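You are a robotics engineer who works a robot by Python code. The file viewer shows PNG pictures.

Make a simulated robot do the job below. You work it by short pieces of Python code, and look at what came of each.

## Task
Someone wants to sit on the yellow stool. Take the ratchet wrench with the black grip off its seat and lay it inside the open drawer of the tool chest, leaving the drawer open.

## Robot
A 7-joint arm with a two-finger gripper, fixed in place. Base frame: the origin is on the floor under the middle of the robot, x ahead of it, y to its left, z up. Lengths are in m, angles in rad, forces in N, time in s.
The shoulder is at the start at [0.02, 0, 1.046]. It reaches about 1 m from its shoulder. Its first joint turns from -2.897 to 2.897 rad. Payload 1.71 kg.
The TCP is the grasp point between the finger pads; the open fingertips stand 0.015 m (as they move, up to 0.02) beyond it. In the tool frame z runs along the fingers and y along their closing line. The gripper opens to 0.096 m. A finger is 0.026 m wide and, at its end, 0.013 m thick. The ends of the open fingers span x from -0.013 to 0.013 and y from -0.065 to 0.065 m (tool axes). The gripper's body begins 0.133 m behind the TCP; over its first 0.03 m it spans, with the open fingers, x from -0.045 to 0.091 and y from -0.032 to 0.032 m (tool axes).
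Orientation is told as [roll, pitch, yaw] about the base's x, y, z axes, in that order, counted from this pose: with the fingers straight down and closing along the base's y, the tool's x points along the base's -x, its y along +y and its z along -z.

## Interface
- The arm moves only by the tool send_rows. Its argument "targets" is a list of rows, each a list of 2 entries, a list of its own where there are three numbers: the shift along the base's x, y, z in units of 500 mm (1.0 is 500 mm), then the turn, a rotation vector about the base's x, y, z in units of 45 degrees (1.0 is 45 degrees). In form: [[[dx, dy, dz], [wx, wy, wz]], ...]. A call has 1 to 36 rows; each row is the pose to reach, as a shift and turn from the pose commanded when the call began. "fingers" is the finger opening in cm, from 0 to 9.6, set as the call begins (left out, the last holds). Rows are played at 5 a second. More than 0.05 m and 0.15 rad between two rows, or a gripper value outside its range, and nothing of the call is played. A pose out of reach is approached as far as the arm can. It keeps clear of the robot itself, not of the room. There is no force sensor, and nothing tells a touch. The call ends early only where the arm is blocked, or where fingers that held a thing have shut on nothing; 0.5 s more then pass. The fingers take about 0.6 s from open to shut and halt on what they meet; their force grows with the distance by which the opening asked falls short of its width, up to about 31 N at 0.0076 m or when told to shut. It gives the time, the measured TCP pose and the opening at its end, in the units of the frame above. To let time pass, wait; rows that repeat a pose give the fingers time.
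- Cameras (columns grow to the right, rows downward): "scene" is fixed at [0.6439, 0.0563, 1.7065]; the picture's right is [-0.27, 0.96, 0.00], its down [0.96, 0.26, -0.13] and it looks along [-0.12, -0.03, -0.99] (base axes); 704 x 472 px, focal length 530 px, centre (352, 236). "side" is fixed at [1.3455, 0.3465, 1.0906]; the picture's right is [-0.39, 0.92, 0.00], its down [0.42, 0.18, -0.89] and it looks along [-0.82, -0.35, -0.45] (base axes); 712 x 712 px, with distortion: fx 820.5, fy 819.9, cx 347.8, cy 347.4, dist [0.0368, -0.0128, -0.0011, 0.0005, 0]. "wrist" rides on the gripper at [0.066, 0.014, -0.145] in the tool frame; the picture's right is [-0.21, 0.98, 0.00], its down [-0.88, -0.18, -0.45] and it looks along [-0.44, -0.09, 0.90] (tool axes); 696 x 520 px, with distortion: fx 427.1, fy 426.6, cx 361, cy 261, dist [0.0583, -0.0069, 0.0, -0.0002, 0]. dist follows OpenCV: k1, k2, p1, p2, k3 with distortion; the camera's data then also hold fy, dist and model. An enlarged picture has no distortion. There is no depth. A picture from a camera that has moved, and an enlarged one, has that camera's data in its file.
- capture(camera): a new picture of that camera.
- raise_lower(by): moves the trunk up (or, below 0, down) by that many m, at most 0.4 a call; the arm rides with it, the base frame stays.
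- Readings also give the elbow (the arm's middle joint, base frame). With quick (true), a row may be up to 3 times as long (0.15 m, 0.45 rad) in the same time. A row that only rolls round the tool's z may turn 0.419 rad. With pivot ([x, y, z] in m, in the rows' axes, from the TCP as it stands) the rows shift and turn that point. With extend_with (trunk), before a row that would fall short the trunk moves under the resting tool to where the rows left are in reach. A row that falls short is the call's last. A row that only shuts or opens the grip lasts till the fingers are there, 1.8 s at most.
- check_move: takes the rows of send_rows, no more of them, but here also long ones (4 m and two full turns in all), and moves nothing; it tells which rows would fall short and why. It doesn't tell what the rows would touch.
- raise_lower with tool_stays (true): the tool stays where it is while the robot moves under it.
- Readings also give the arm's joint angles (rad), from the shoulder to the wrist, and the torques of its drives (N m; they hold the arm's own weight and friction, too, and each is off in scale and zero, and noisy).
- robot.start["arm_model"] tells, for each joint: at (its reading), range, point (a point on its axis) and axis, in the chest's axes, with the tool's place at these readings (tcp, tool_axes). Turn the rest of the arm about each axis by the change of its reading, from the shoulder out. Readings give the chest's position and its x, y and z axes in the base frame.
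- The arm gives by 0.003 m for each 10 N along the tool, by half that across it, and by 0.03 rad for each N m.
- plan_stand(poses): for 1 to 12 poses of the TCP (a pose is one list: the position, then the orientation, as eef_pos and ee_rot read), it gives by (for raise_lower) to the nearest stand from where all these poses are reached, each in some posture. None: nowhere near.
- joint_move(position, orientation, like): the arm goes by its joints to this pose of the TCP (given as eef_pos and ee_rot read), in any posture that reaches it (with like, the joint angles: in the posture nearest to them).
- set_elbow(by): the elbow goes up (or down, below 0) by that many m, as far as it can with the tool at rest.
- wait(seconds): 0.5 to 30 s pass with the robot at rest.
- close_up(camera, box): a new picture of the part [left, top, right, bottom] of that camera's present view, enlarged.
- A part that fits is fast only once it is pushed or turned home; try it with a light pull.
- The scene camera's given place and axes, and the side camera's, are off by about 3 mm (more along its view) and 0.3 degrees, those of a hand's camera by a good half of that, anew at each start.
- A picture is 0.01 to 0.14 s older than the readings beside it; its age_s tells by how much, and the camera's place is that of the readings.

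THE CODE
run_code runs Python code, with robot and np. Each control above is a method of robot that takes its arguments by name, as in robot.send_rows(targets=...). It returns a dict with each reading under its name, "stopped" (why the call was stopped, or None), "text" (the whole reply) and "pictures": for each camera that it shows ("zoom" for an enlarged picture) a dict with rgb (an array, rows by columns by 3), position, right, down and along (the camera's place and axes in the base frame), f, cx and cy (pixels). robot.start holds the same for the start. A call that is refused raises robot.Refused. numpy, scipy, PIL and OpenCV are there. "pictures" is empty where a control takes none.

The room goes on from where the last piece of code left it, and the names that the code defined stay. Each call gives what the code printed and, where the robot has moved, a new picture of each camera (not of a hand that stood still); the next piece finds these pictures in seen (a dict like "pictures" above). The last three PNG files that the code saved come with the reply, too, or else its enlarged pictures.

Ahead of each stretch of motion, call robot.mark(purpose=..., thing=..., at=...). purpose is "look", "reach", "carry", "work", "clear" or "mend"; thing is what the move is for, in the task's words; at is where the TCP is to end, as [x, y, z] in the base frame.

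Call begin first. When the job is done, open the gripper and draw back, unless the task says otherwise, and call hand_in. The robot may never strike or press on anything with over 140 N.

Request:
begin()

```text
The code runs in /workdir/runs/start0.
time: 0.0
eef_pos: [0.4148, 0.2537, 0.955]
ee_rot: [-0.002, 0.0, 0.001]
grip_width: 0.096
joint angles: [-0.438, 0.353, 0.194, 1.943, -0.101, 0.843, 0.688]
joint torques: [-0.68, -12.13, 1.27, -6.91, 0.07, 0.08, -0.25]
elbow: [0.1767, 0.0808, 1.4125]
trunk travel left (down, up): [-0.125, 0.261]
chest position: [0.0168, -0.0009, 1.0461]
chest axes: [[0.9999, 0.0001, -0.0166], [-0.0001, 1.0, 0.0], [0.0166, 0.0, 0.9999]]
at 0 s; pictures: scene, wrist, side
```

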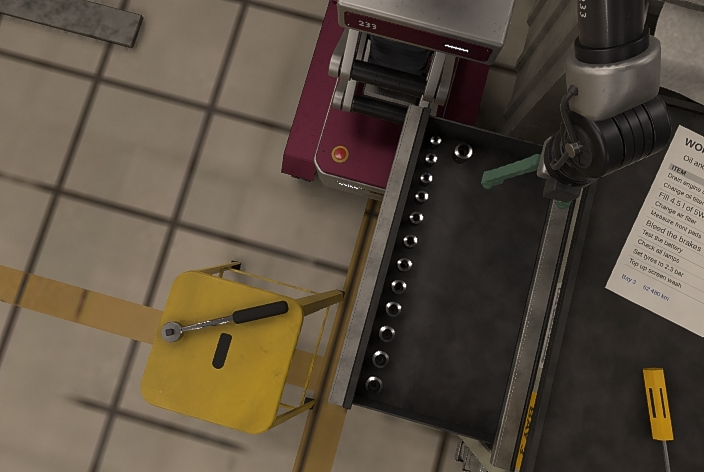

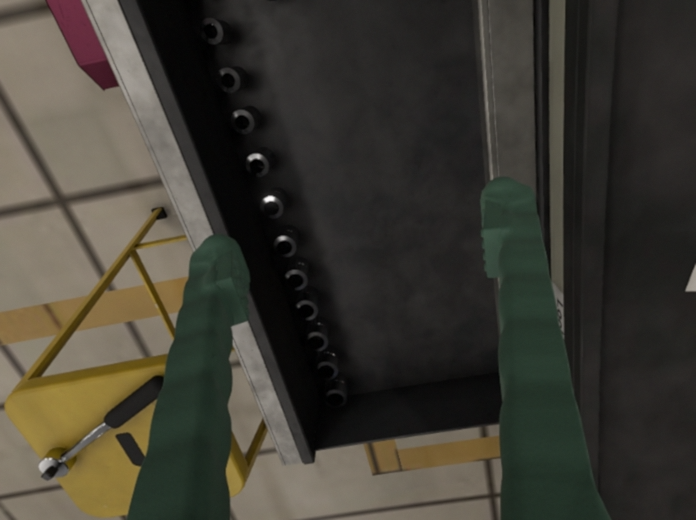

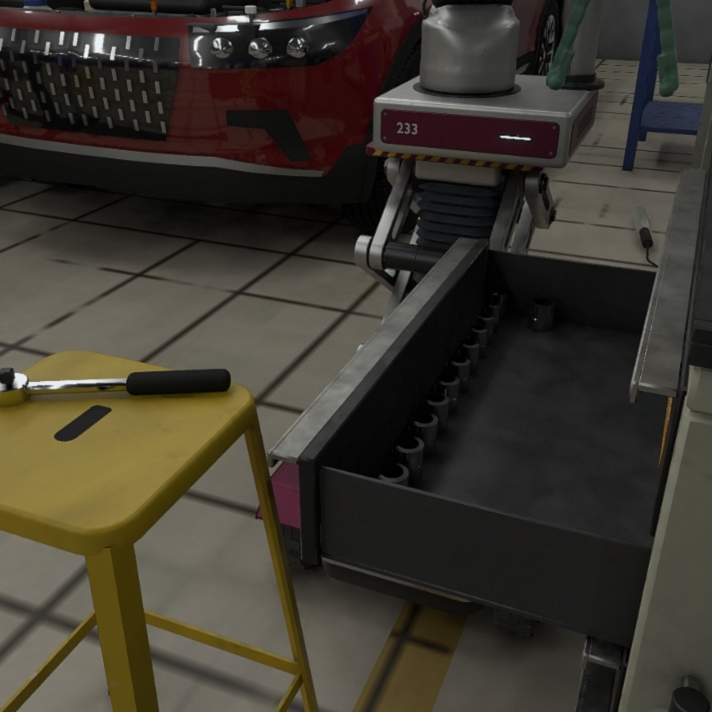

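```python
import pprint
print(robot.start.keys())
pprint.pprint({k:v for k,v in robot.start.items() if k!='pictures'})
for k,p in robot.start['pictures'].items():
    print(k,{a:b for a,b in p.items() if a!='rgb'})
z1=robot.close_up(camera='scene',box=[140,260,320,380])
z2=robot.close_up(camera='side',box=[0,280,270,550])
for z in (z1,z2):
    for k,p in z['pictures'].items():
        print(k,p['rgb'].shape,{a:b for a,b in p.items() if a!='rgb'})
```

```text
dict_keys(['stopped', 'text', 'time', 'eef_pos', 'ee_rot', 'grip_width', 'joint angles', 'joint torques', 'elbow', 'trunk travel left (down, up)', 'chest position', 'chest axes', 'pictures', 'arm_model'])
{'arm_model': {'at': [-0.43878,
                      0.35291,
                      0.19408,
                      1.94185,
                      -0.10088,
                      0.84247,
                      0.68766],
               'axis': [[0.0166, 0.0, -0.9999],
                        [-0.4247, 0.9053, -0.007],
                        [0.2973, 0.1468, 0.9434],
                        [-0.5817, 0.8114, 0.0571],
                        [0.5978, 0.4741, -0.6464],
                        [-0.6343, 0.7728, -0.0199],
                        [0.0322, 0.0007, -0.9995]],
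               'point': [[0.0054, 0.0, -0.1689],
                         [0.0026, 0.0, 0.0005],
                         [0.0385, 0.0177, 0.1144],
                         [0.1515, 0.0808, 0.3677],
                         [0.2373, 0.1452, 0.3272],
                         [0.3745, 0.254, 0.1789],
                         [0.3767, 0.254, 0.1089]],
               'range': [[-2.86234, 2.86234],
                         [-1.46608, 2.05949],
                         [-2.56563, 2.56563],
                         [0.03491, 2.56563],
                         [-2.86234, 2.86234],
                         [-2.00713, 2.00713],
                         [-3.00197, 3.00197]],
               'slides': [False, False, False, False, False, False, False],
               'tcp': [0.3827, 0.2542, -0.078],
               'tool_axes': [[-0.9995, 0.0001, -0.0322],
                             [0.0001, 1.0, 0.0007],
                             [0.0322, 0.0007, -0.9995]]},
 'chest axes': [[0.9999, 0.0001, -0.0166],
                [-0.0001, 1.0, 0.0],
                [0.0166, 0.0, 0.9999]],
 'chest position': [0.0168, -0.0009, 1.0461],
 'ee_rot': [-0.002, 0.0, 0.001],
 'eef_pos': [0.4148, 0.2537, 0.955],
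 'elbow': [0.1767, 0.0808, 1.4125],
 'grip_width': 0.096,
 'joint angles': [-0.438, 0.353, 0.194, 1.943, -0.101, 0.843, 0.688],
 'joint torques': [-0.68, -12.13, 1.27, -6.91, 0.07, 0.08, -0.25],
 'stopped': None,
 'text': 'time: 0.0\n'
         'eef_pos: [0.4148, 0.2537, 0.955]\n'
         'ee_rot: [-0.002, 0.0, 0.001]\n'
         'grip_width: 0.096\n'
         'joint angles: [-0.438, 0.353, 0.194, 1.943, -0.101, 0.843, 0.688]\n'
         'joint torques: [-0.68, -12.13, 1.27, -6.91, 0.07, 0.08, -0.25]\n'
         'elbow: [0.1767, 0.0808, 1.4125]\n'
         'trunk travel left (down, up): [-0.125, 0.261]\n'
         'chest position: [0.0168, -0.0009, 1.0461]\n'
         'chest axes: [[0.9999, 0.0001, -0.0166], [-0.0001, 1.0, 0.0], '
         '[0.0166, 0.0, 0.9999]]',
 'time': 0.0,
 'trunk travel left (down, up)': [-0.125, 0.261]}
scene {'position': array([0.6439, 0.0563, 1.7065]), 'right': array([-0.2671,  0.9637,  0.    ]), 'down': array([ 0.9558,  0.2649, -0.1277]), 'along': array([-0.123 , -0.0341, -0.9918]), 'f': 529.5, 'cx': 352.0, 'cy': 236.0, 'age_s': 0.104}
wrist {'position': array([0.3468, 0.2682, 1.1006]), 'right': array([2.063e-01, 9.785e-01, 2.000e-04]), 'down': array([ 0.8775, -0.1851,  0.4424]), 'along': array([ 0.4328, -0.0911, -0.8969]), 'f': 427.1, 'cx': 361.0, 'cy': 261.0, 'fy': 426.6, 'dist': array([ 0.0583, -0.0069,  0.    , -0.0002,  0.    ]), 'model': 'radial', 'age_s': 0.115}
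side {'position': array([1.3455, 0.3465, 1.0906]), 'right': array([-0.3873,  0.9219,  0.    ]), 'down': array([ 0.4173,  0.1753, -0.8917]), 'along': array([-0.8221, -0.3454, -0.4526]), 'f': 820.5, 'cx': 347.8, 'cy': 347.4, 'fy': 819.9, 'dist': array([ 0.0368, -0.0128, -0.0011,  0.0005,  0.    ]), 'model': 'radial', 'age_s': 0.101}
zoom (472, 704, 3) {'position': array([0.6439, 0.0563, 1.7065]), 'right': array([-0.2671,  0.9637,  0.    ]), 'down': array([ 0.9558,  0.2649, -0.1277]), 'along': array([-0.123 , -0.0341, -0.9918]), 'f': 2071.1, 'cx': 829.2, 'cy': -92.5, 'age_s': 0.104}
zoom (712, 712, 3) {'position': array([1.3455, 0.3465, 1.0906]), 'right': array([-0.3873,  0.9219,  0.    ]), 'down': array([ 0.4173,  0.1753, -0.8917]), 'along': array([-0.8221, -0.3454, -0.4526]), 'f': 2164.9, 'cx': 914.7, 'cy': 177.8, 'age_s': 0.101}
at 0 s; pictures: 002_zoom.png, 003_zoom.png
```

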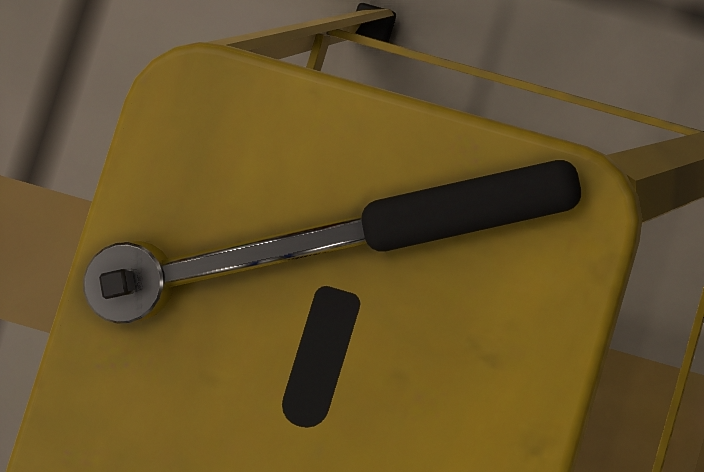

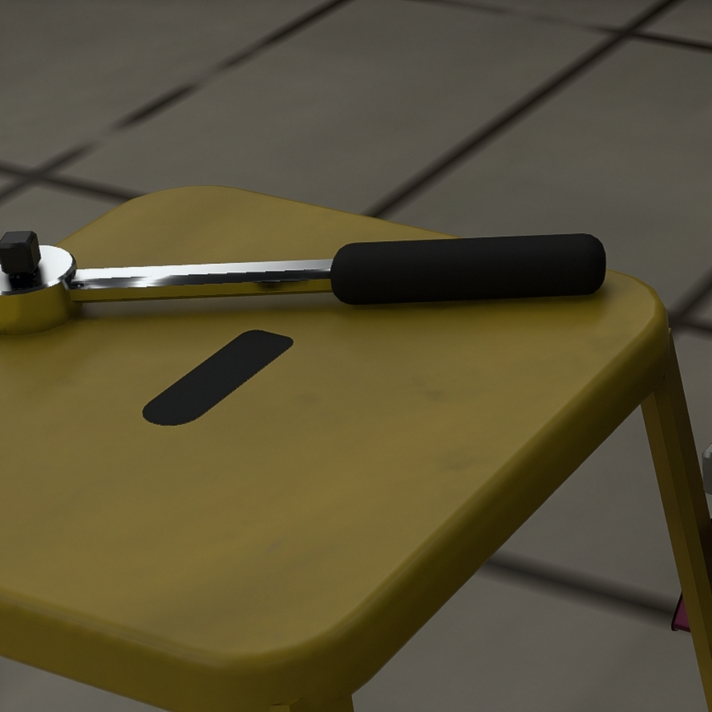

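```python
import cv2
from PIL import Image
def ray(p,u,v):
    if 'dist' in p:
        K=np.array([[p['f'],0,p['cx']],[0,p.get('fy',p['f']),p['cy']],[0,0,1]])
        x,y=cv2.undistortPoints(np.array([[[u,v]]],float),K,np.array(p['dist']))[0,0]
    else:
        x,y=(u-p['cx'])/p['f'],(v-p['cy'])/p['f']
    d=x*np.array(p['right'])+y*np.array(p['down'])+np.array(p['along'])
    return np.array(p['position']),d/np.linalg.norm(d)
def tri(*rs):
    A=np.zeros((3,3));b=np.zeros(3)
    for o,d in rs:
        M=np.eye(3)-np.outer(d,d);A+=M;b+=M@o
    X=np.linalg.solve(A,b)
    return X.round(4),[round(float(np.linalg.norm(np.cross(X-o,d))),4) for o,d in rs]
def onz(r,z):
    o,d=r;return (o+d*(z-o[2])/d[2]).round(4)
def proj(p,X):
    d=np.array(X)-p['position'];x,y,z=d@p['right'],d@p['down'],d@p['along']
    x/=z;y/=z
    if 'dist' in p:
        k1,k2,p1,p2,k3=p['dist'];r2=x*x+y*y;c=1+k1*r2+k2*r2*r2+k3*r2**3
        x,y=x*c+2*p1*x*y+p2*(r2+2*x*x),y*c+p1*(r2+2*y*y)+2*p2*x*y
    return np.array([p['cx']+p['f']*x,p['cy']+p.get('fy',p['f'])*y])
A=z1['pictures']['zoom'];B=z2['pictures']['zoom']
S,W,D=[robot.start['pictures'][k] for k in ('scene','wrist','side')]
print('grip end',tri(ray(A,580,182),ray(B,605,262)))
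print('grip start',tri(ray(A,364,228),ray(B,333,274)))
print('square top',tri(ray(A,113,284),ray(B,18,238)))
print('slot end',tri(ray(A,301,427),ray(B,155,422)))
print('slot other end',tri(ray(A,340,288),ray(B,275,333)))
print('slot corner',tri(ray(A,359,297),ray(B,293,340)))
z3=robot.close_up(camera='scene',box=[320,90,620,290])
z4=robot.close_up(camera='scene',box=[300,270,600,470])
z5=robot.close_up(camera='side',box=[250,200,712,662])
```

```text
grip end (array([ 0.6825, -0.0656,  0.6607]), [0.003, 0.003])
grip start (array([ 0.7331, -0.1627,  0.6601]), [0.0026, 0.0026])
square top (array([ 0.7898, -0.2677,  0.6828]), [0.0024, 0.0024])
slot end (array([ 0.8364, -0.1664,  0.6507]), [0.0031, 0.0031])
slot other end (array([ 0.7658, -0.1678,  0.6493]), [0.0026, 0.0026])
slot corner (array([ 0.7677, -0.1574,  0.6495]), [0.0029, 0.0029])
at 0 s; pictures: 004_zoom.png, 005_zoom.png, 006_zoom.png
```

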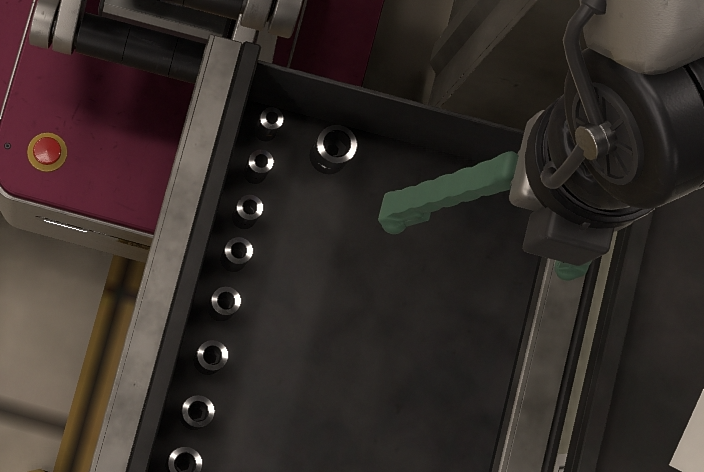

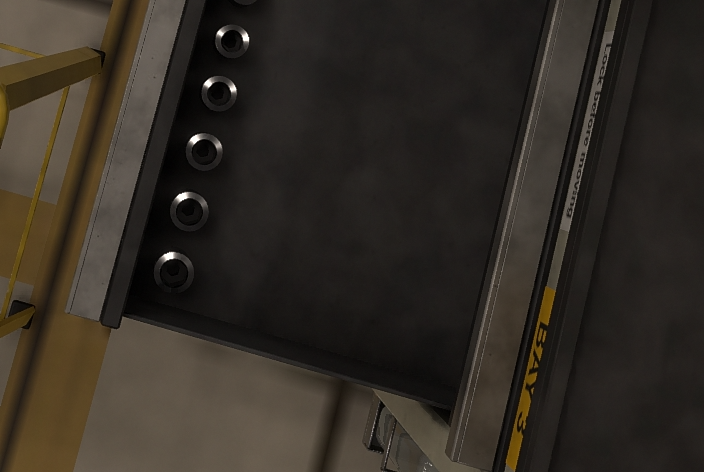

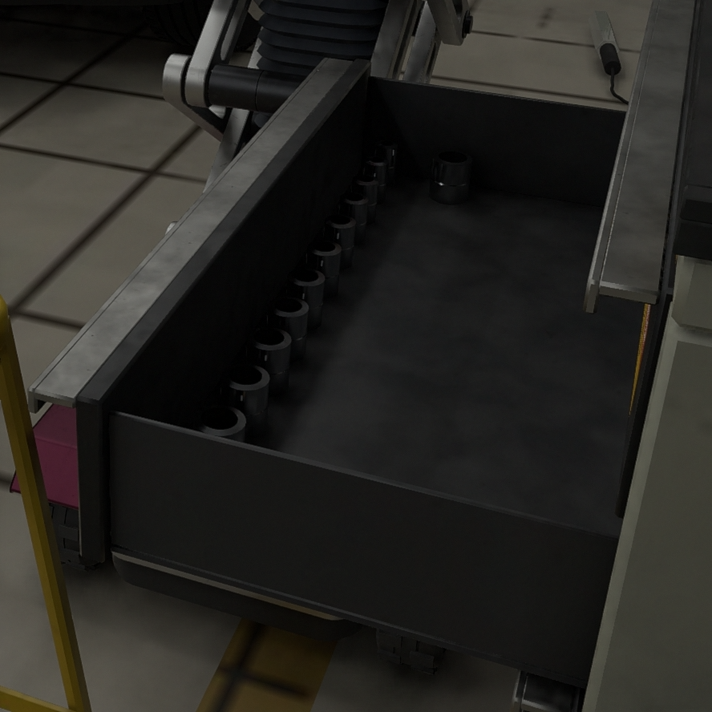

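```python
C1,C2,C3=[z['pictures']['zoom'] for z in (z3,z4,z5)]
print('near front rim corner (side wall top at front)',tri(ray(C2,125,316),ray(C3,112,412)))
print('far front rim corner',tri(ray(C1,258,62),ray(C3,369,77)))
print('handle near corner',tri(ray(C2,67,311),ray(C3,30,391)))
print('handle far corner',tri(ray(C1,211,36),ray(C3,324,58)))
print('front panel near top inner',tri(ray(C2,119,327),ray(C3,101,402)))
print('big socket top',tri(ray(C1,337,145),ray(C3,452,158)))
print('last socket top',tri(ray(C2,173,271),ray(C3,222,419)))
print('2nd last socket top',tri(ray(C2,189,211),ray(C3,248,377)))
print('upper handle near corner',tri(ray(C2,447,459),ray(C3,588,281)))
for uv in [(452,201),(452,195)]:
    for z in (0.52,0.53,0.54,0.55,0.56): print(uv,z,onz(ray(C3,*uv),z))
im=Image.fromarray((255*(C3['rgb']/255.)**0.5).astype('uint8')).resize((1068,1068));im.save('a.png')
im=Image.fromarray((255*(S['rgb']/255.)**0.5).astype('uint8')).resize((1408,944));im.save('b.png')
im=Image.fromarray((255*(W['rgb']/255.)**0.5).astype('uint8')).resize((1392,1040));im.save('c.png')
```

```text
near front rim corner (side wall top at front) (array([0.8228, 0.1058, 0.685 ]), [0.0025, 0.0025])
far front rim corner (array([0.2419, 0.1041, 0.6832]), [0.0029, 0.0029])
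handle near corner (array([0.8306, 0.0599, 0.6915]), [0.0029, 0.0029])
handle far corner (array([0.2346, 0.0589, 0.6932]), [0.0035, 0.0035])
front panel near top inner (array([0.8304, 0.1029, 0.6956]), [0.0026, 0.0026])
big socket top (array([0.2769, 0.1934, 0.6308]), [0.0032, 0.0032])
last socket top (array([0.7786, 0.1442, 0.6619]), [0.0071, 0.0071])
2nd last socket top (array([0.7291, 0.1439, 0.6602]), [0.0064, 0.0064])
upper handle near corner (array([0.8304, 0.3361, 0.8217]), [0.0012, 0.0012])
(452, 201) 0.52 [0.1329 0.1743 0.52  ]
(452, 201) 0.53 [0.1541 0.1773 0.53  ]
(452, 201) 0.54 [0.1754 0.1803 0.54  ]
(452, 201) 0.55 [0.1966 0.1833 0.55  ]
(452, 201) 0.56 [0.2179 0.1863 0.56  ]
(452, 195) 0.52 [0.1184 0.1715 0.52  ]
(452, 195) 0.53 [0.1399 0.1745 0.53  ]
(452, 195) 0.54 [0.1614 0.1776 0.54  ]
(452, 195) 0.55 [0.1829 0.1807 0.55  ]
(452, 195) 0.56 [0.2044 0.1837 0.56  ]
at 0 s; pictures: a.png, b.png, c.png
```

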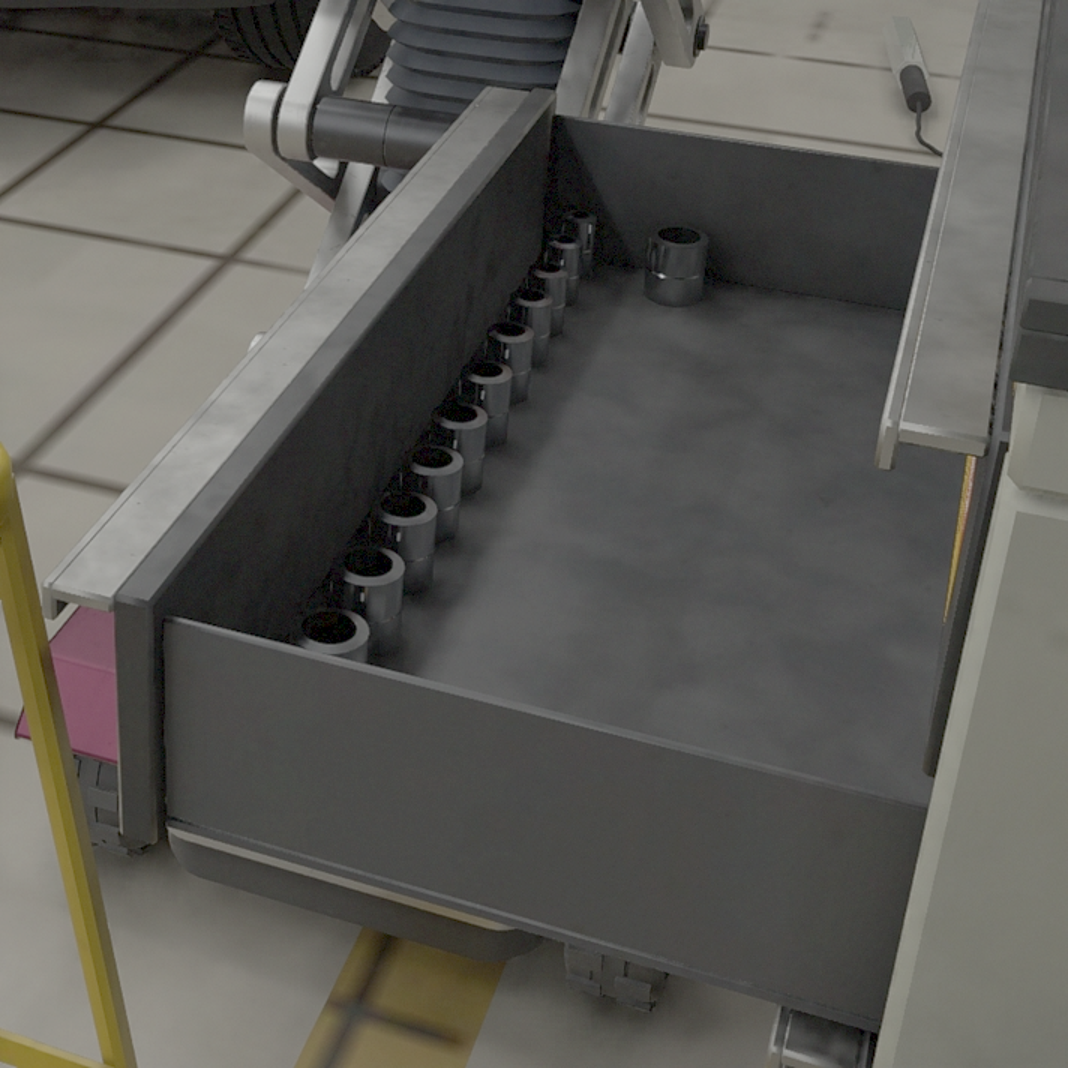

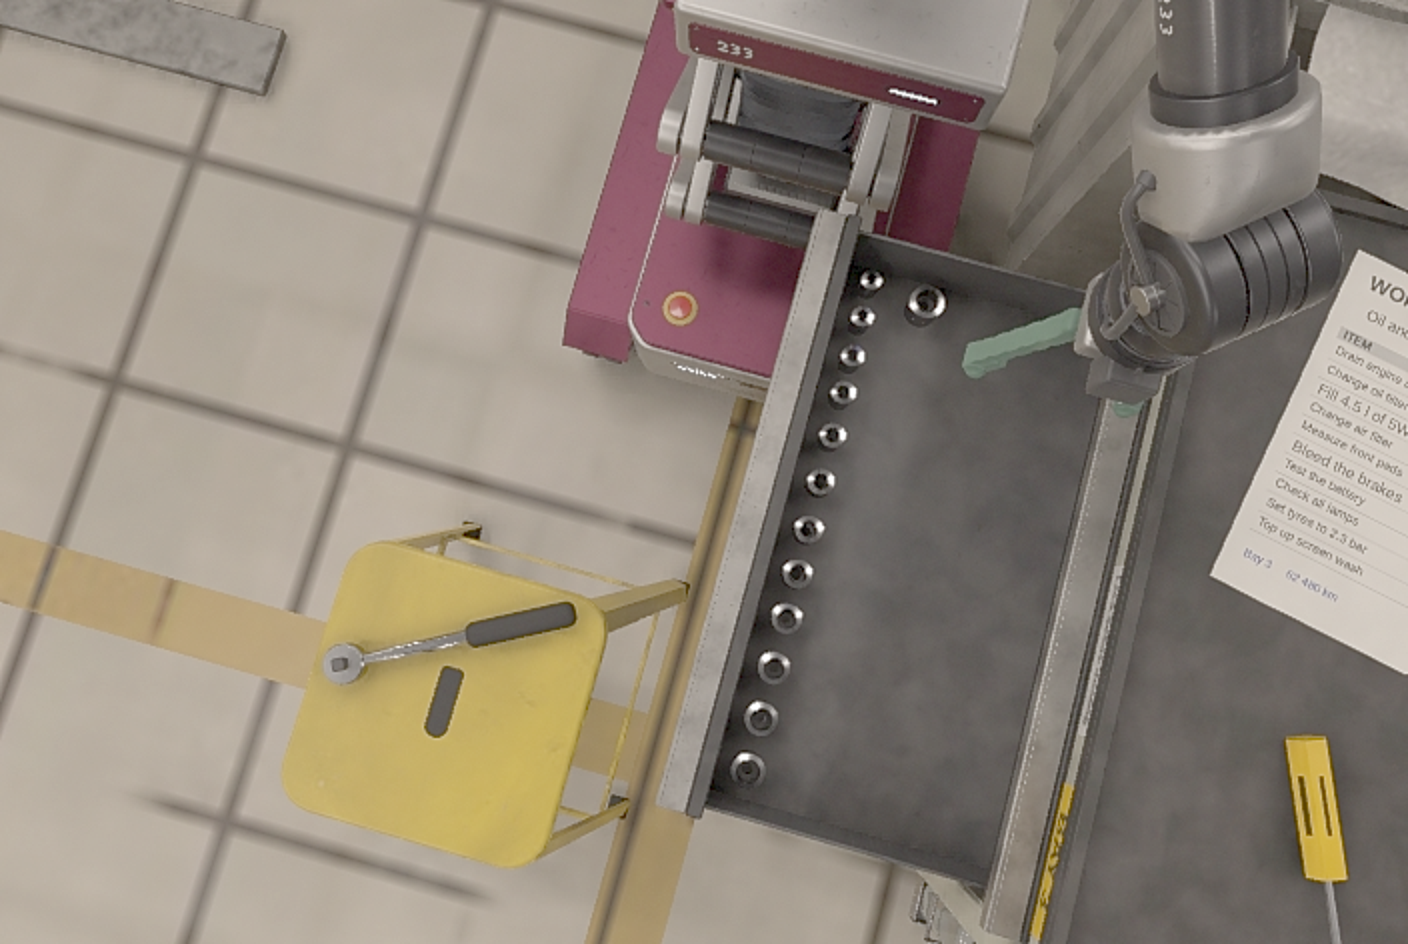

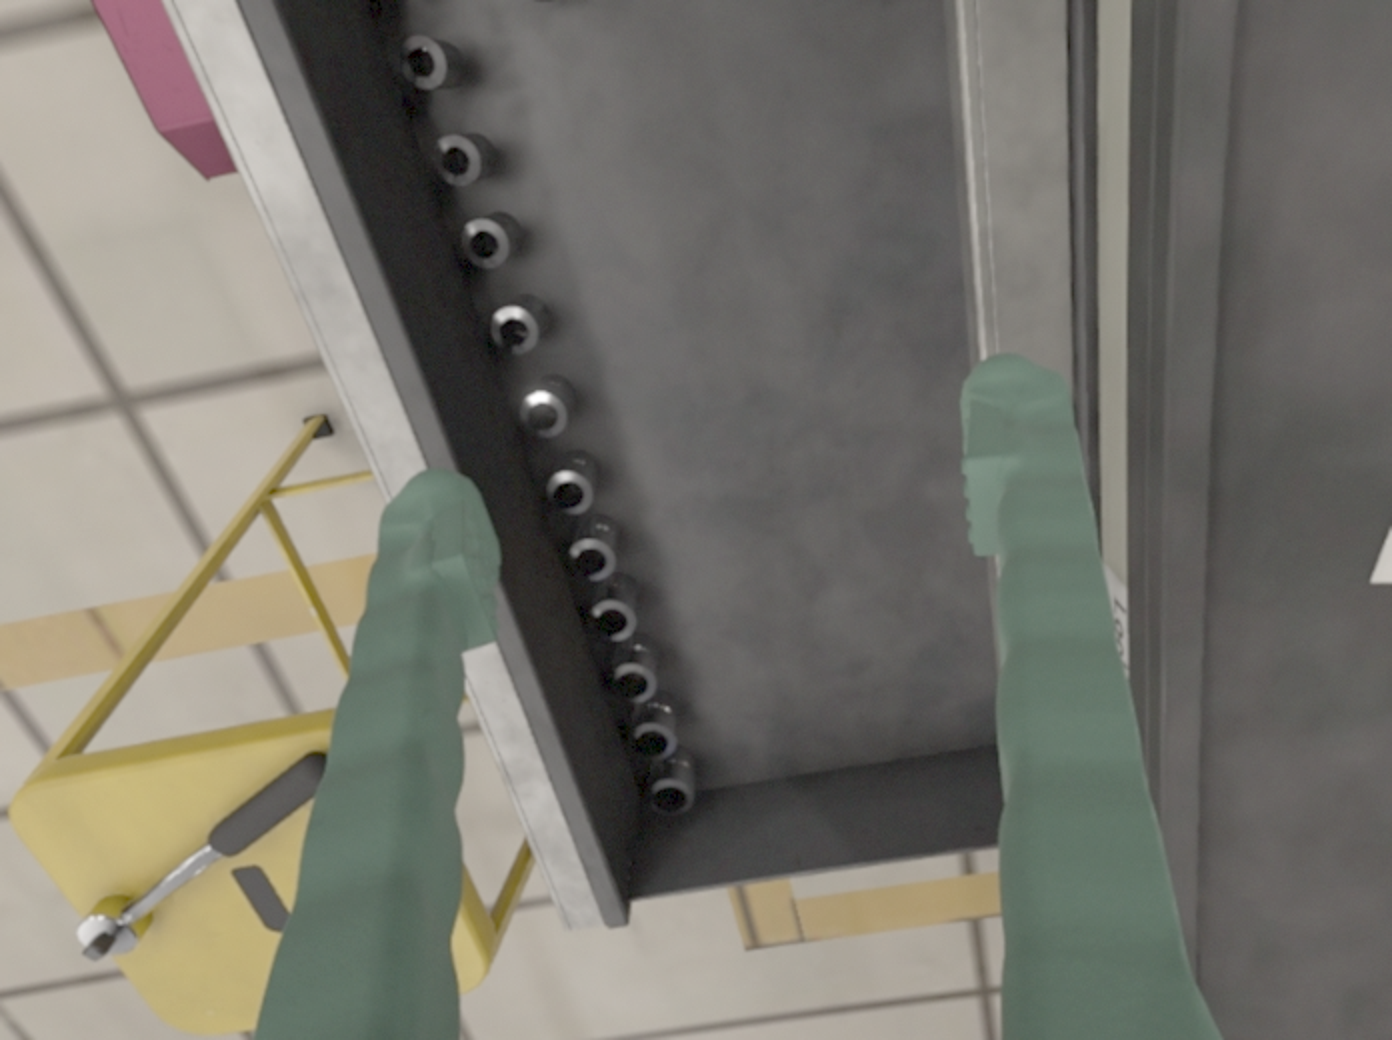

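```python
def onx(r,x):
    o,d=r;return (o+d*(x-o[0])/d[0]).round(4)
def ony(r,y):
    o,d=r;return (o+d*(y-o[1])/d[1]).round(4)
print('far junction',onx(ray(C3,800/1.5,294/1.5),0.244),onx(ray(C3,890/1.5,308/1.5),0.244))
print('far rim',onx(ray(C3,800/1.5,148/1.5),0.242))
print('near wall bottom',onx(ray(C3,168/1.5,822/1.5),0.823),onx(ray(C3,800/1.5,1008/1.5),0.823))
print('near junction wrist',onx(ray(W,850/2,768/2),0.820), 'rim',onx(ray(W,850/2,868/2),0.822))
print('3view rim corner',tri(ray(C2,125,316),ray(C3,112,412),ray(W,630/2,900/2)))
print('3view handle corner',tri(ray(C2,67,311),ray(C3,30,391),ray(W,566/2,929/2)))
print('3view last socket',tri(ray(C2,173,271),ray(W,671/2,797/2)),tri(ray(C3,222,419),ray(W,655/2,741/2),ray(C2,189,211)))
print('3view square top',tri(ray(A,113,284),ray(B,18,238),ray(W,93/2,952/2)))
print('3view grip start',tri(ray(A,364,228),ray(B,333,274),ray(W,216/2,846/2)))
print('big socket bottom',onx(ray(C3,674/1.5,305/1.5),0.277+0.018))
print('upper handle edge', [onz(ray(S,*uv),0.822) for uv in [(491,464),(520,330),(552,205)]])
print('upper handle edge W', [onz(ray(W,*uv),0.822) for uv in [(474,0),(485,170)]])
print('chest top', tri(ray(C2,447,459),ray(C3,588,281)), onx(ray(C3,1030/1.5,300/1.5),0.86))
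# wrench
for n,uv,z in [('grip end',(580,182),0.663),('grip start',(364,228),0.663),('head c',(122,283),0.670),('g side1',(470,178),0.663),('g side2',(481,231),0.663),('sh1',(270,239),0.662),('sh2',(275,262),0.662),('head l',(85,285),0.67),('head r',(160,281),0.67)]:
    print(n,onz(ray(A,*uv),z))
z6=robot.close_up(camera='side',box=[0,330,120,450])
z7=robot.close_up(camera='side',box=[115,320,235,440])
z8=robot.close_up(camera='wrist',box=[20,360,200,495])
```

```text
far junction [0.244  0.2623 0.5908] [0.244  0.3149 0.5912]
far rim [0.242  0.2497 0.6833]
near wall bottom [0.823  0.1015 0.5876] [0.823  0.342  0.5859]
near junction wrist [0.82   0.2693 0.591 ] rim [0.822  0.2564 0.6815]
3view rim corner (array([0.8214, 0.1048, 0.6829]), [0.0034, 0.0024, 0.0019])
3view handle corner (array([0.8295, 0.0587, 0.6904]), [0.0038, 0.0024, 0.0019])
3view last socket (array([0.7848, 0.1391, 0.6298]), [0.001, 0.001]) (array([0.7333, 0.1385, 0.6296]), [0.0022, 0.0011, 0.0018])
3view square top (array([ 0.7879, -0.2697,  0.6804]), [0.0033, 0.0029, 0.0023])
3view grip start (array([ 0.7316, -0.1645,  0.6596]), [0.0038, 0.0021, 0.0028])
big socket bottom [0.295  0.1952 0.5936]
upper handle edge [array([0.8285, 0.3376, 0.822 ]), array([0.6107, 0.3342, 0.822 ]), array([0.3924, 0.3388, 0.822 ])]
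upper handle edge W [array([0.3376, 0.3336, 0.822 ]), array([0.433 , 0.3329, 0.822 ])]
chest top (array([0.8304, 0.3361, 0.8217]), [0.0012, 0.0012]) [0.86   0.3658 0.879 ]
grip end [ 0.681  -0.0626  0.663 ]
grip start [ 0.7315 -0.1599  0.663 ]
head c [ 0.7884 -0.2655  0.67  ]
g side1 [ 0.6937 -0.1161  0.663 ]
g side2 [ 0.7173 -0.1033  0.663 ]
sh1 [ 0.7493 -0.2036  0.662 ]
sh2 [ 0.7594 -0.1978  0.662 ]
head l [ 0.7942 -0.2828  0.67  ]
head r [ 0.7825 -0.2478  0.67  ]
at 0 s; pictures: 007_zoom.png, 008_zoom.png, 009_zoom.png
```

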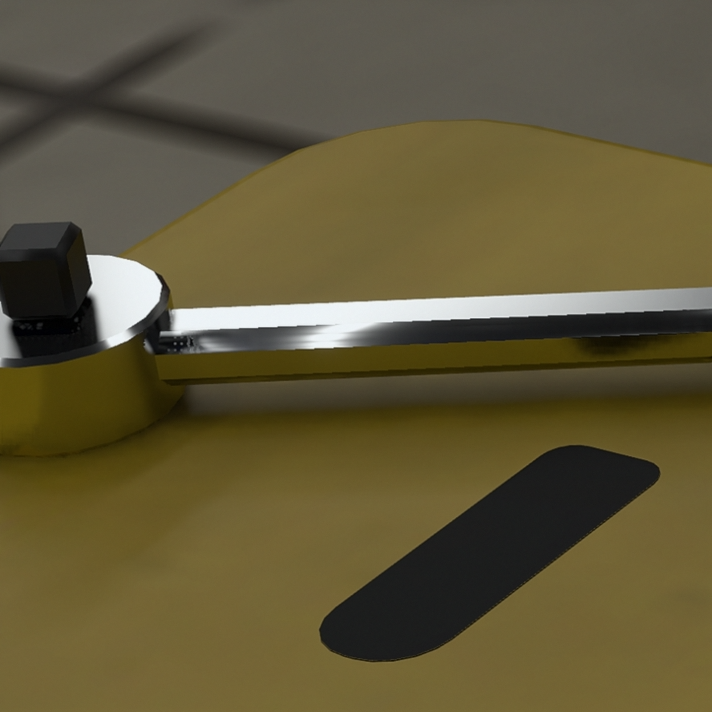

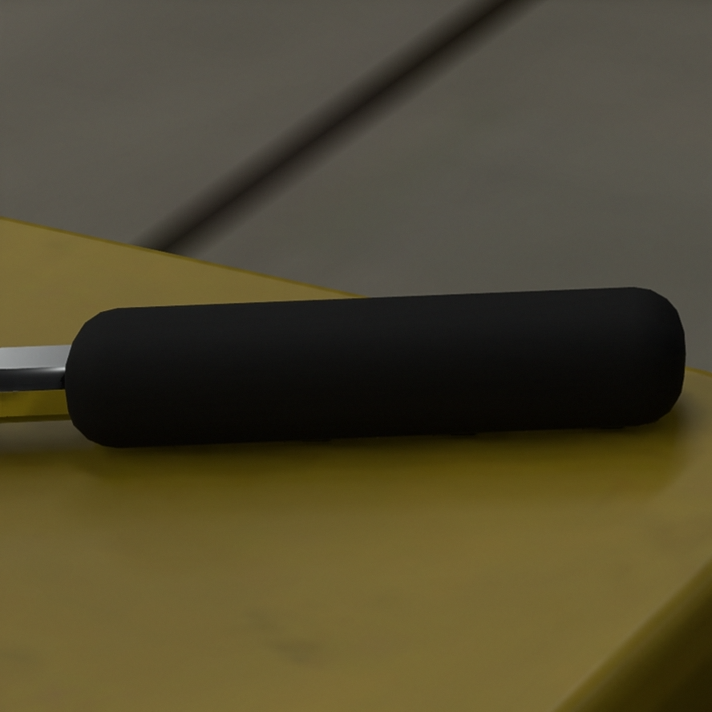

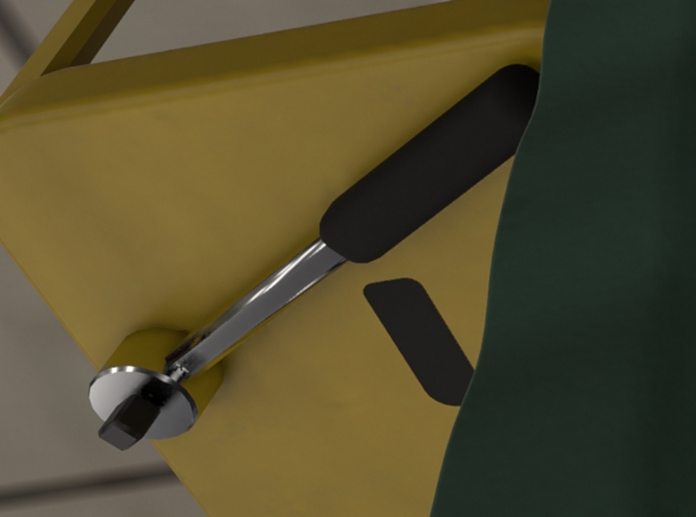

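```python
from scipy.spatial.transform import Rotation as R, Slerp
gend=np.array([0.681,-0.0655]);head=np.array([0.788,-0.269])
u=(head-gend)/np.linalg.norm(head-gend);yaw=np.arctan2(u[1],u[0]);print(np.degrees(yaw))
G=np.r_[gend+0.138*u,0.670];print(G)
p0=np.array(robot.start['eef_pos'])
for lean in (0,10,15,20):
    Rg=R.from_euler('xyz',[0,-np.radians(lean),yaw])
    try: print(lean,robot.plan_stand(poses=[list(G)+list(Rg.as_euler('xyz')),[0.58,0.235,0.613,0,-np.radians(lean),0]])['text'])
    except Exception as e: print(e)
    print(robot.check_move(targets=[[list((G+[0,0,0.1]-p0)/0.5),list(Rg.as_rotvec()/(np.pi/4))],[list((G-p0)/0.5),list(Rg.as_rotvec()/(np.pi/4))]])['text'])
print([onz(ray(S,*uv),1.215) for uv in [(668,135),(660,98),(600,178)]])
z9=robot.close_up(camera='side',box=[540,0,690,150])
z10=robot.close_up(camera='scene',box=[470,130,590,210])
```

```text
-62.264672516078925
[ 0.74522353 -0.18764474  0.67      ]
0 by: None
would fall short: row 1, 2 (row 1: the arm is stretched; short by 0.004 m and 0.0 rad; no clear posture reaches the last pose from here; it does with the tool turned by [0.244, -0.471, 0.0] rad about the base axes; with extend_with the robot looks for a place from which the rows are in reach)
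10 by: None
every row is in reach
15 by: -0.1
every row is in reach
20 by: -0.1
every row is in reach
[array([0.4078, 0.3055, 1.215 ]), array([0.3734, 0.2909, 1.215 ]), array([0.4666, 0.2515, 1.215 ])]
at 0 s; pictures: scene, wrist, side, 018_zoom.png, 019_zoom.png
```

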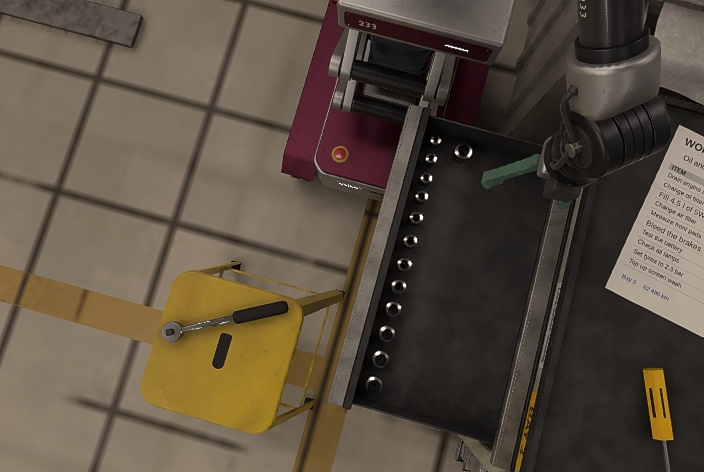

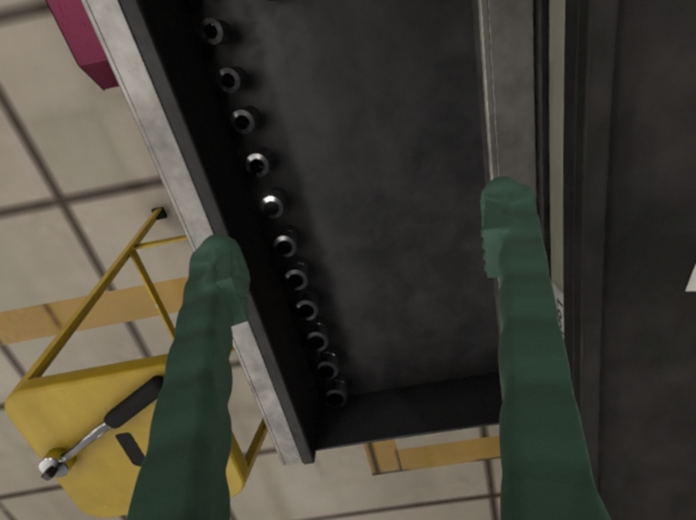

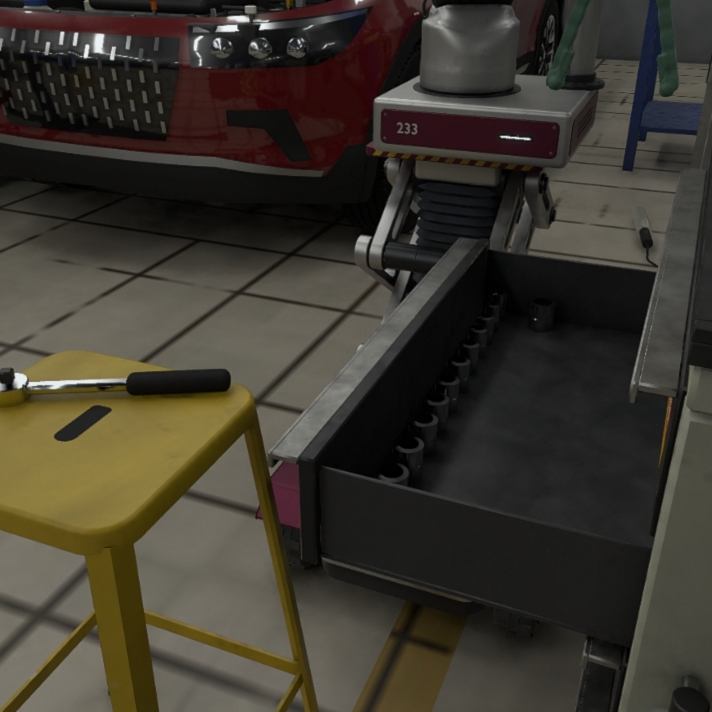

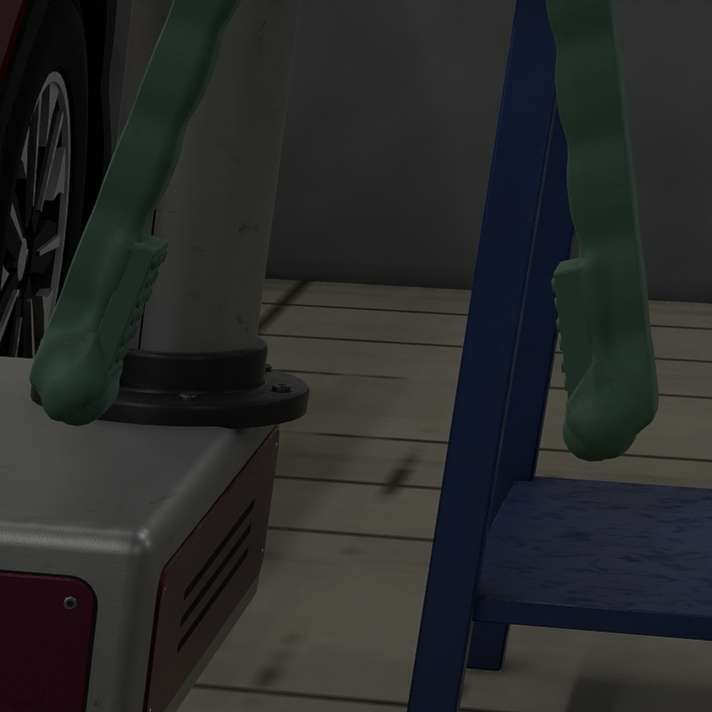

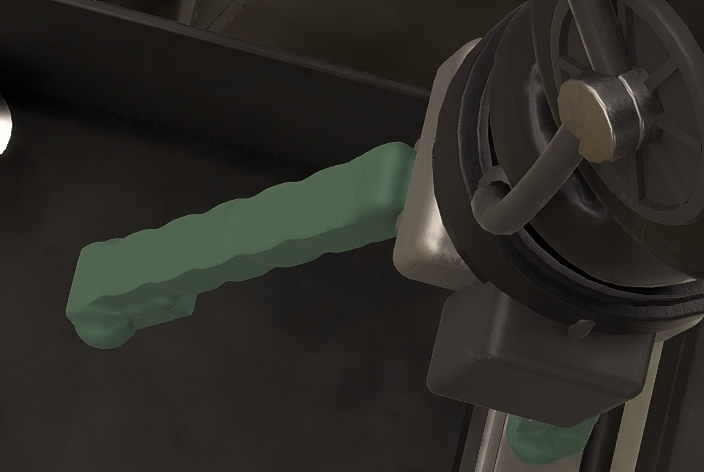

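```python
cmd_p=p0.copy();cmd_R=R.from_euler('xyz',robot.start['ee_rot'])
def bez(P,n=400):
    P=np.array(P,float);t=np.linspace(0,1,n)[:,None,None];Q=np.repeat(P[None],n,0)
    while Q.shape[1]>1: Q=(1-t)*Q[:,:-1]+t*Q[:,1:]
    return Q[:,0]
def make_rows(path,Rend,n,rot=(0,1),ramp=0.25):
    L=np.r_[0,np.cumsum(np.linalg.norm(np.diff(path,axis=0),axis=1))]
    t=(np.arange(n)+0.5)/n;v=np.minimum(1,np.minimum(t,1-t)/ramp);s=np.cumsum(v)/v.sum()
    rv=(Rend*cmd_R.inv()).as_rotvec();rows=[]
    for a in s:
        p=np.array([np.interp(a*L[-1],L,path[:,k]) for k in range(3)])
        b=np.clip((a-rot[0])/(rot[1]-rot[0]),0,1);b=0.5*b+0.5*b*b*(3-2*b)
        rows.append([((p-cmd_p)/0.5).tolist(),(b*rv/(np.pi/4)).tolist()])
    a=np.array([[[0,0,0],[0,0,0]]]+rows);d=np.linalg.norm(np.diff(a,axis=0),axis=2).max(0)
    print('max step',d[0]*0.5,d[1]*np.pi/4)
    return rows
def play(rows,**k):
    global cmd_p,cmd_R
    r=robot.send_rows(targets=rows,**k)
    cmd_p=cmd_p+0.5*np.array(rows[-1][0]);cmd_R=R.from_rotvec(np.array(rows[-1][1])*np.pi/4)*cmd_R
    print(r['text']);print('cmd',cmd_p.round(4),cmd_R.as_euler('xyz').round(3));return r
LEAN=np.radians(12)
Rg=R.from_euler('xyz',[0,-LEAN,yaw])
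PG=G+[0,0,0.05]
rows=make_rows(bez([cmd_p,PG+[-0.04,0.05,0.17],PG]),Rg,19,rot=(0,0.9))
c=robot.check_move(targets=rows)['text'];print(c)
if 'every row is in reach' in c:
    robot.mark(purpose='reach',thing='ratchet wrench with the black grip',at=G.tolist())
    r=play(rows,fingers=4.5)
```

```text
max step 0.043597792133669794 0.1073899057883333
every row is in reach
time: 5.0
eef_pos: [0.7457, -0.1879, 0.7199]
ee_rot: [-0.004, -0.208, -1.088]
grip_width: 0.0446
joint angles: [0.122, 1.262, -0.204, 0.894, 0.044, 0.85, 0.892]
joint torques: [-0.38, -22.43, -1.16, -7.16, -0.12, -0.19, -0.3]
elbow: [0.4097, -0.0555, 1.1345]
joints allow a turn about the tool's z of: [2.269, -4.189]
trunk travel left (down, up): [-0.125, 0.261]
chest position: [0.017, -0.001, 1.0461]
chest axes: [[0.9999, 0.0001, -0.0168], [-0.0001, 1.0, 0.0], [0.0168, 0.0, 0.9999]]
cmd [ 0.7452 -0.1876  0.72  ] [ 0.    -0.209 -1.087]
at 5 s; pictures: scene, wrist, side
```

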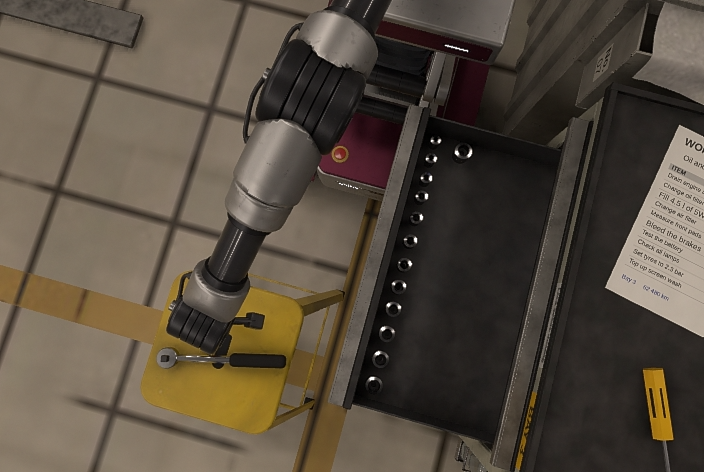

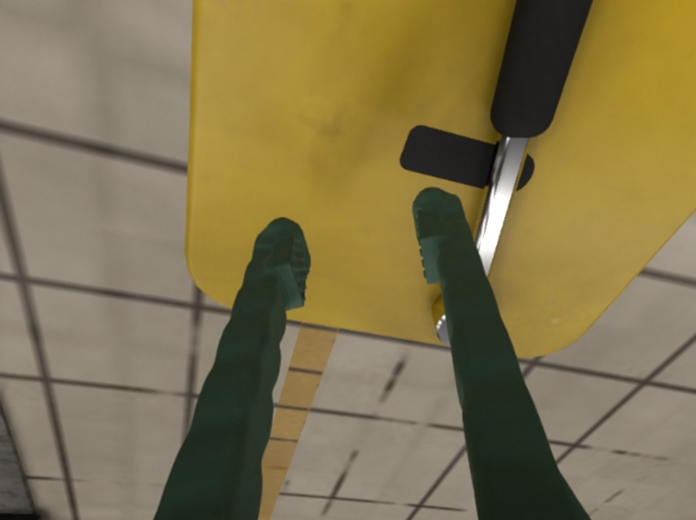

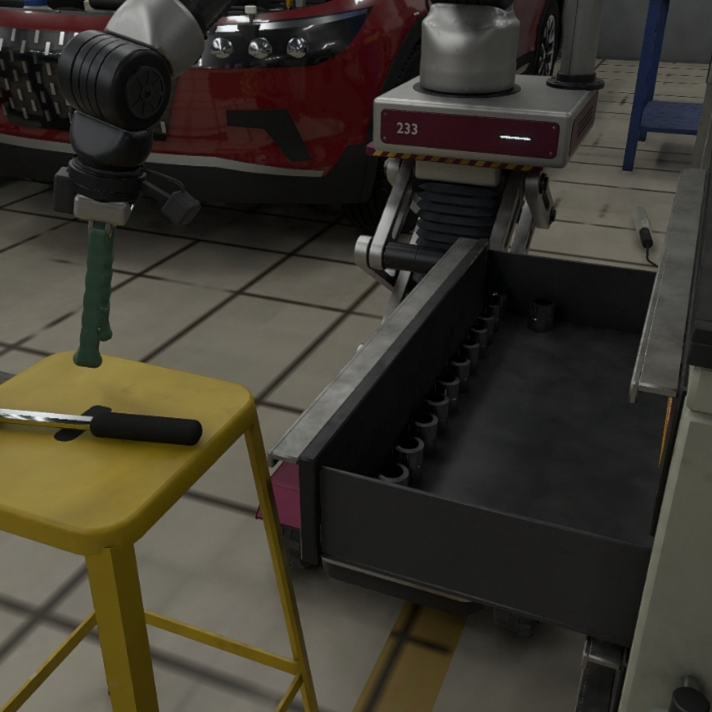

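```python
S2,W2,D2=[seen[k] for k in ('scene','wrist','side')]
Wn=robot.capture(camera='wrist');print(Wn.get('time'));Wn=Wn['pictures']['wrist']
d=np.abs(cv2.GaussianBlur(Wn['rgb'],(5,5),0).astype(int)-cv2.GaussianBlur(W2['rgb'],(5,5),0)).max(2);print('diff',d.max(),(d>25).sum())
A2=robot.close_up(camera='scene',box=[145,305,301,410])['pictures']['zoom']
B2=robot.close_up(camera='side',box=[0,290,220,510])['pictures']['zoom']
E2=robot.close_up(camera='wrist',box=[216,0,696,360])['pictures']['zoom']
```

```text
None
diff 4 0
at 5 s; pictures: 025_zoom.png, 026_zoom.png, 027_zoom.png
```

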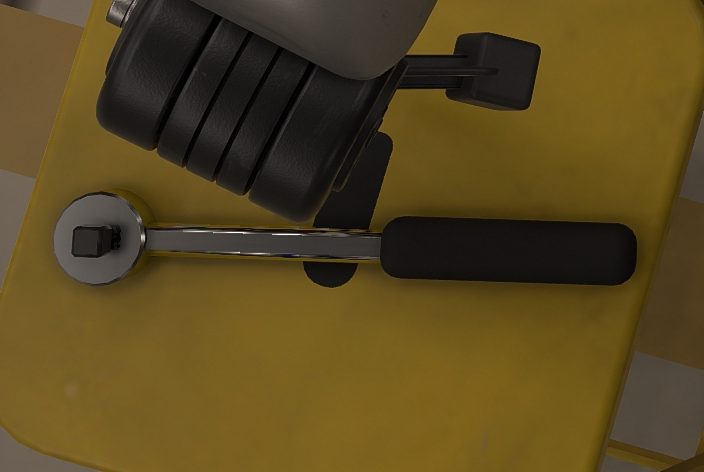

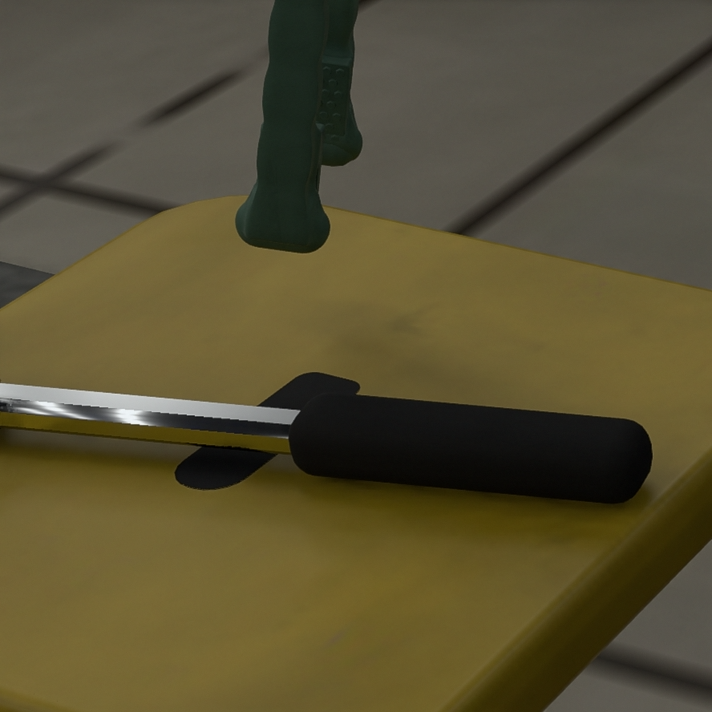

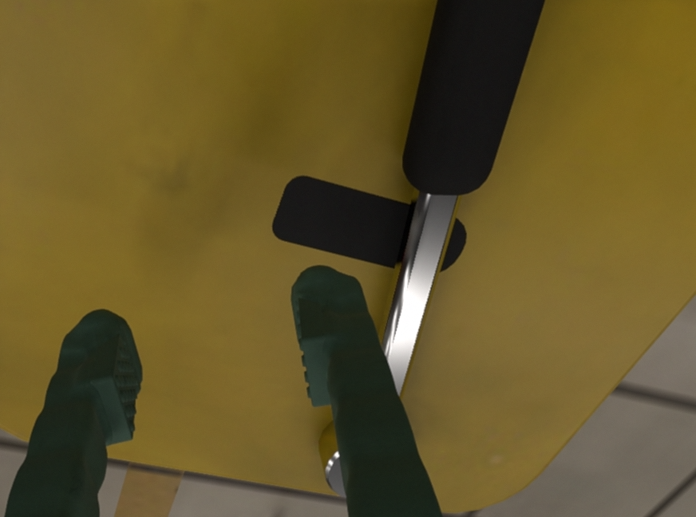

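```python
print('grip end',tri(ray(A2,637,255),ray(B2,651,461)))
print('grip start',tri(ray(A2,381,246),ray(B2,292,432),ray(E2,438,192)))
print('grip start sw',tri(ray(B2,292,432),ray(E2,438,192)))
print('slot end',tri(ray(A,301,427),ray(B,155,422),ray(E2,466,241)),tri(ray(B,155,422),ray(E2,466,241)))
print('slot other end',tri(ray(A,340,288),ray(B,275,333),ray(E2,279,206)),tri(ray(B,275,333),ray(E2,279,206)))
for n,uv,z in [('grip end',(637,255),0.660),('grip start',(381,246),0.660),('head c',(99,239),0.668),('sh1',(260,228),0.66),('sh2',(260,259),0.66)]:
    print(n,onz(ray(A2,*uv),z))
for n,uv in [('g l',(436,5)),('g r',(544,5)),('g l2',(405,150)),('g r2',(494,165)),('sh l',(418,198)),('sh r',(457,202)),('sh l2',(383,340)),('sh r2',(416,345))]:
    print(n,onz(ray(E2,*uv),0.659))
# fingertip check
Rt=R.from_euler('xyz',r['ee_rot']).as_matrix()@np.diag([-1,1,-1]);pt=np.array(r['eef_pos'])
for sy in (1,-1):
    for zz in (0.010,0.013,0.019):
        X=pt+Rt@[0,sy*0.030,zz];print(sy,zz,proj(B2,X).round(),proj(E2,X).round())
```

```text
grip end (array([ 0.7851, -0.0383,  0.661 ]), [0.0022, 0.0022])
grip start (array([ 0.8107, -0.1486,  0.6586]), [0.0046, 0.0027, 0.0025])
grip start sw (array([ 0.8103, -0.1516,  0.658 ]), [0.0006, 0.0006])
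slot end (array([ 0.8352, -0.1673,  0.6488]), [0.0031, 0.0036, 0.0017]) (array([ 0.835 , -0.1695,  0.6483]), [0.0022, 0.0022])
slot other end (array([ 0.7649, -0.1696,  0.6489]), [0.0038, 0.0018, 0.0025]) (array([ 0.7646, -0.1724,  0.6479]), [0.0001, 0.0001])
grip end [ 0.7842 -0.0365  0.66  ]
grip start [ 0.81   -0.1437  0.66  ]
head c [ 0.8381 -0.2591  0.668 ]
sh1 [ 0.8166 -0.1961  0.66  ]
sh2 [ 0.8291 -0.1922  0.66  ]
g l [ 0.7836 -0.1042  0.659 ]
g r [ 0.8119 -0.0963  0.659 ]
g l2 [ 0.7931 -0.1415  0.659 ]
g r2 [ 0.8223 -0.1383  0.659 ]
sh l [ 0.8041 -0.1543  0.659 ]
sh r [ 0.8171 -0.1522  0.659 ]
sh l2 [ 0.8174 -0.2081  0.659 ]
sh r2 [ 0.8307 -0.207   0.659 ]
1 0.01 [284. 215.] [333. 320.]
1 0.013 [283. 223.] [331. 316.]
1 0.019 [282. 240.] [327. 308.]
-1 0.01 [319. 130.] [116. 362.]
-1 0.013 [319. 138.] [117. 357.]
-1 0.019 [317. 154.] [120. 348.]
at 5 s; pictures: none, as the robot has not moved
```

```python
yaw=np.radians(-76.3);u=np.array([np.cos(yaw),np.sin(yaw),0]);n=np.array([-u[1],u[0],0])
gs=np.array([0.810,-0.150,0.6585]);Cg=gs+0.028*u;print(Cg)
def Rgrasp(th,ph,yw=None):
    return R.from_euler('z',yaw if yw is None else yw)*R.from_euler('x',np.radians(ph))*R.from_euler('y',-np.radians(th))
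def tz(Rr): return Rr.apply([0,0,-1])
for th,ph in [(22,10),(22,12),(22,14),(22,16),(22,18),(28,10),(28,12),(28,14)]:
    Rr=Rgrasp(th,ph);P=Cg+[0,0,0.002]-0.0132*tz(Rr)
    wr=P-0.257*tz(Rr)
    t=robot.check_move(targets=[[list((P-cmd_p)/0.5),list((Rr*cmd_R.inv()).as_rotvec()/(np.pi/4))]])['text']
    print(th,ph,tz(Rr).round(2),round(np.linalg.norm(wr-[0.0196,-0.001,1.0466]),4),round(np.linalg.norm(wr-[0.0196,-0.001,0.93]),4),t)
F1=robot.close_up(camera='scene',box=[310,0,520,140])['pictures']['zoom']
F2=robot.close_up(camera='side',box=[340,60,610,330])['pictures']['zoom']
```

```text
[ 0.81663147 -0.17720338  0.6585    ]
22 10 [ 0.25 -0.33 -0.91] 0.7492 0.7364 every row is in reach
22 12 [ 0.28 -0.32 -0.91] 0.7416 0.7285 every row is in reach
22 14 [ 0.31 -0.31 -0.9 ] 0.7342 0.7206 every row is in reach
22 16 [ 0.34 -0.3  -0.89] 0.7269 0.7128 every row is in reach
22 18 [ 0.37 -0.3  -0.88] 0.7198 0.7051 every row is in reach
28 10 [ 0.26 -0.42 -0.87] 0.7449 0.7303 every row is in reach
28 12 [ 0.29 -0.41 -0.86] 0.7377 0.7226 every row is in reach
28 14 [ 0.32 -0.41 -0.86] 0.7306 0.715 every row is in reach
at 5 s; pictures: scene, wrist, side, 036_zoom.png, 037_zoom.png
```

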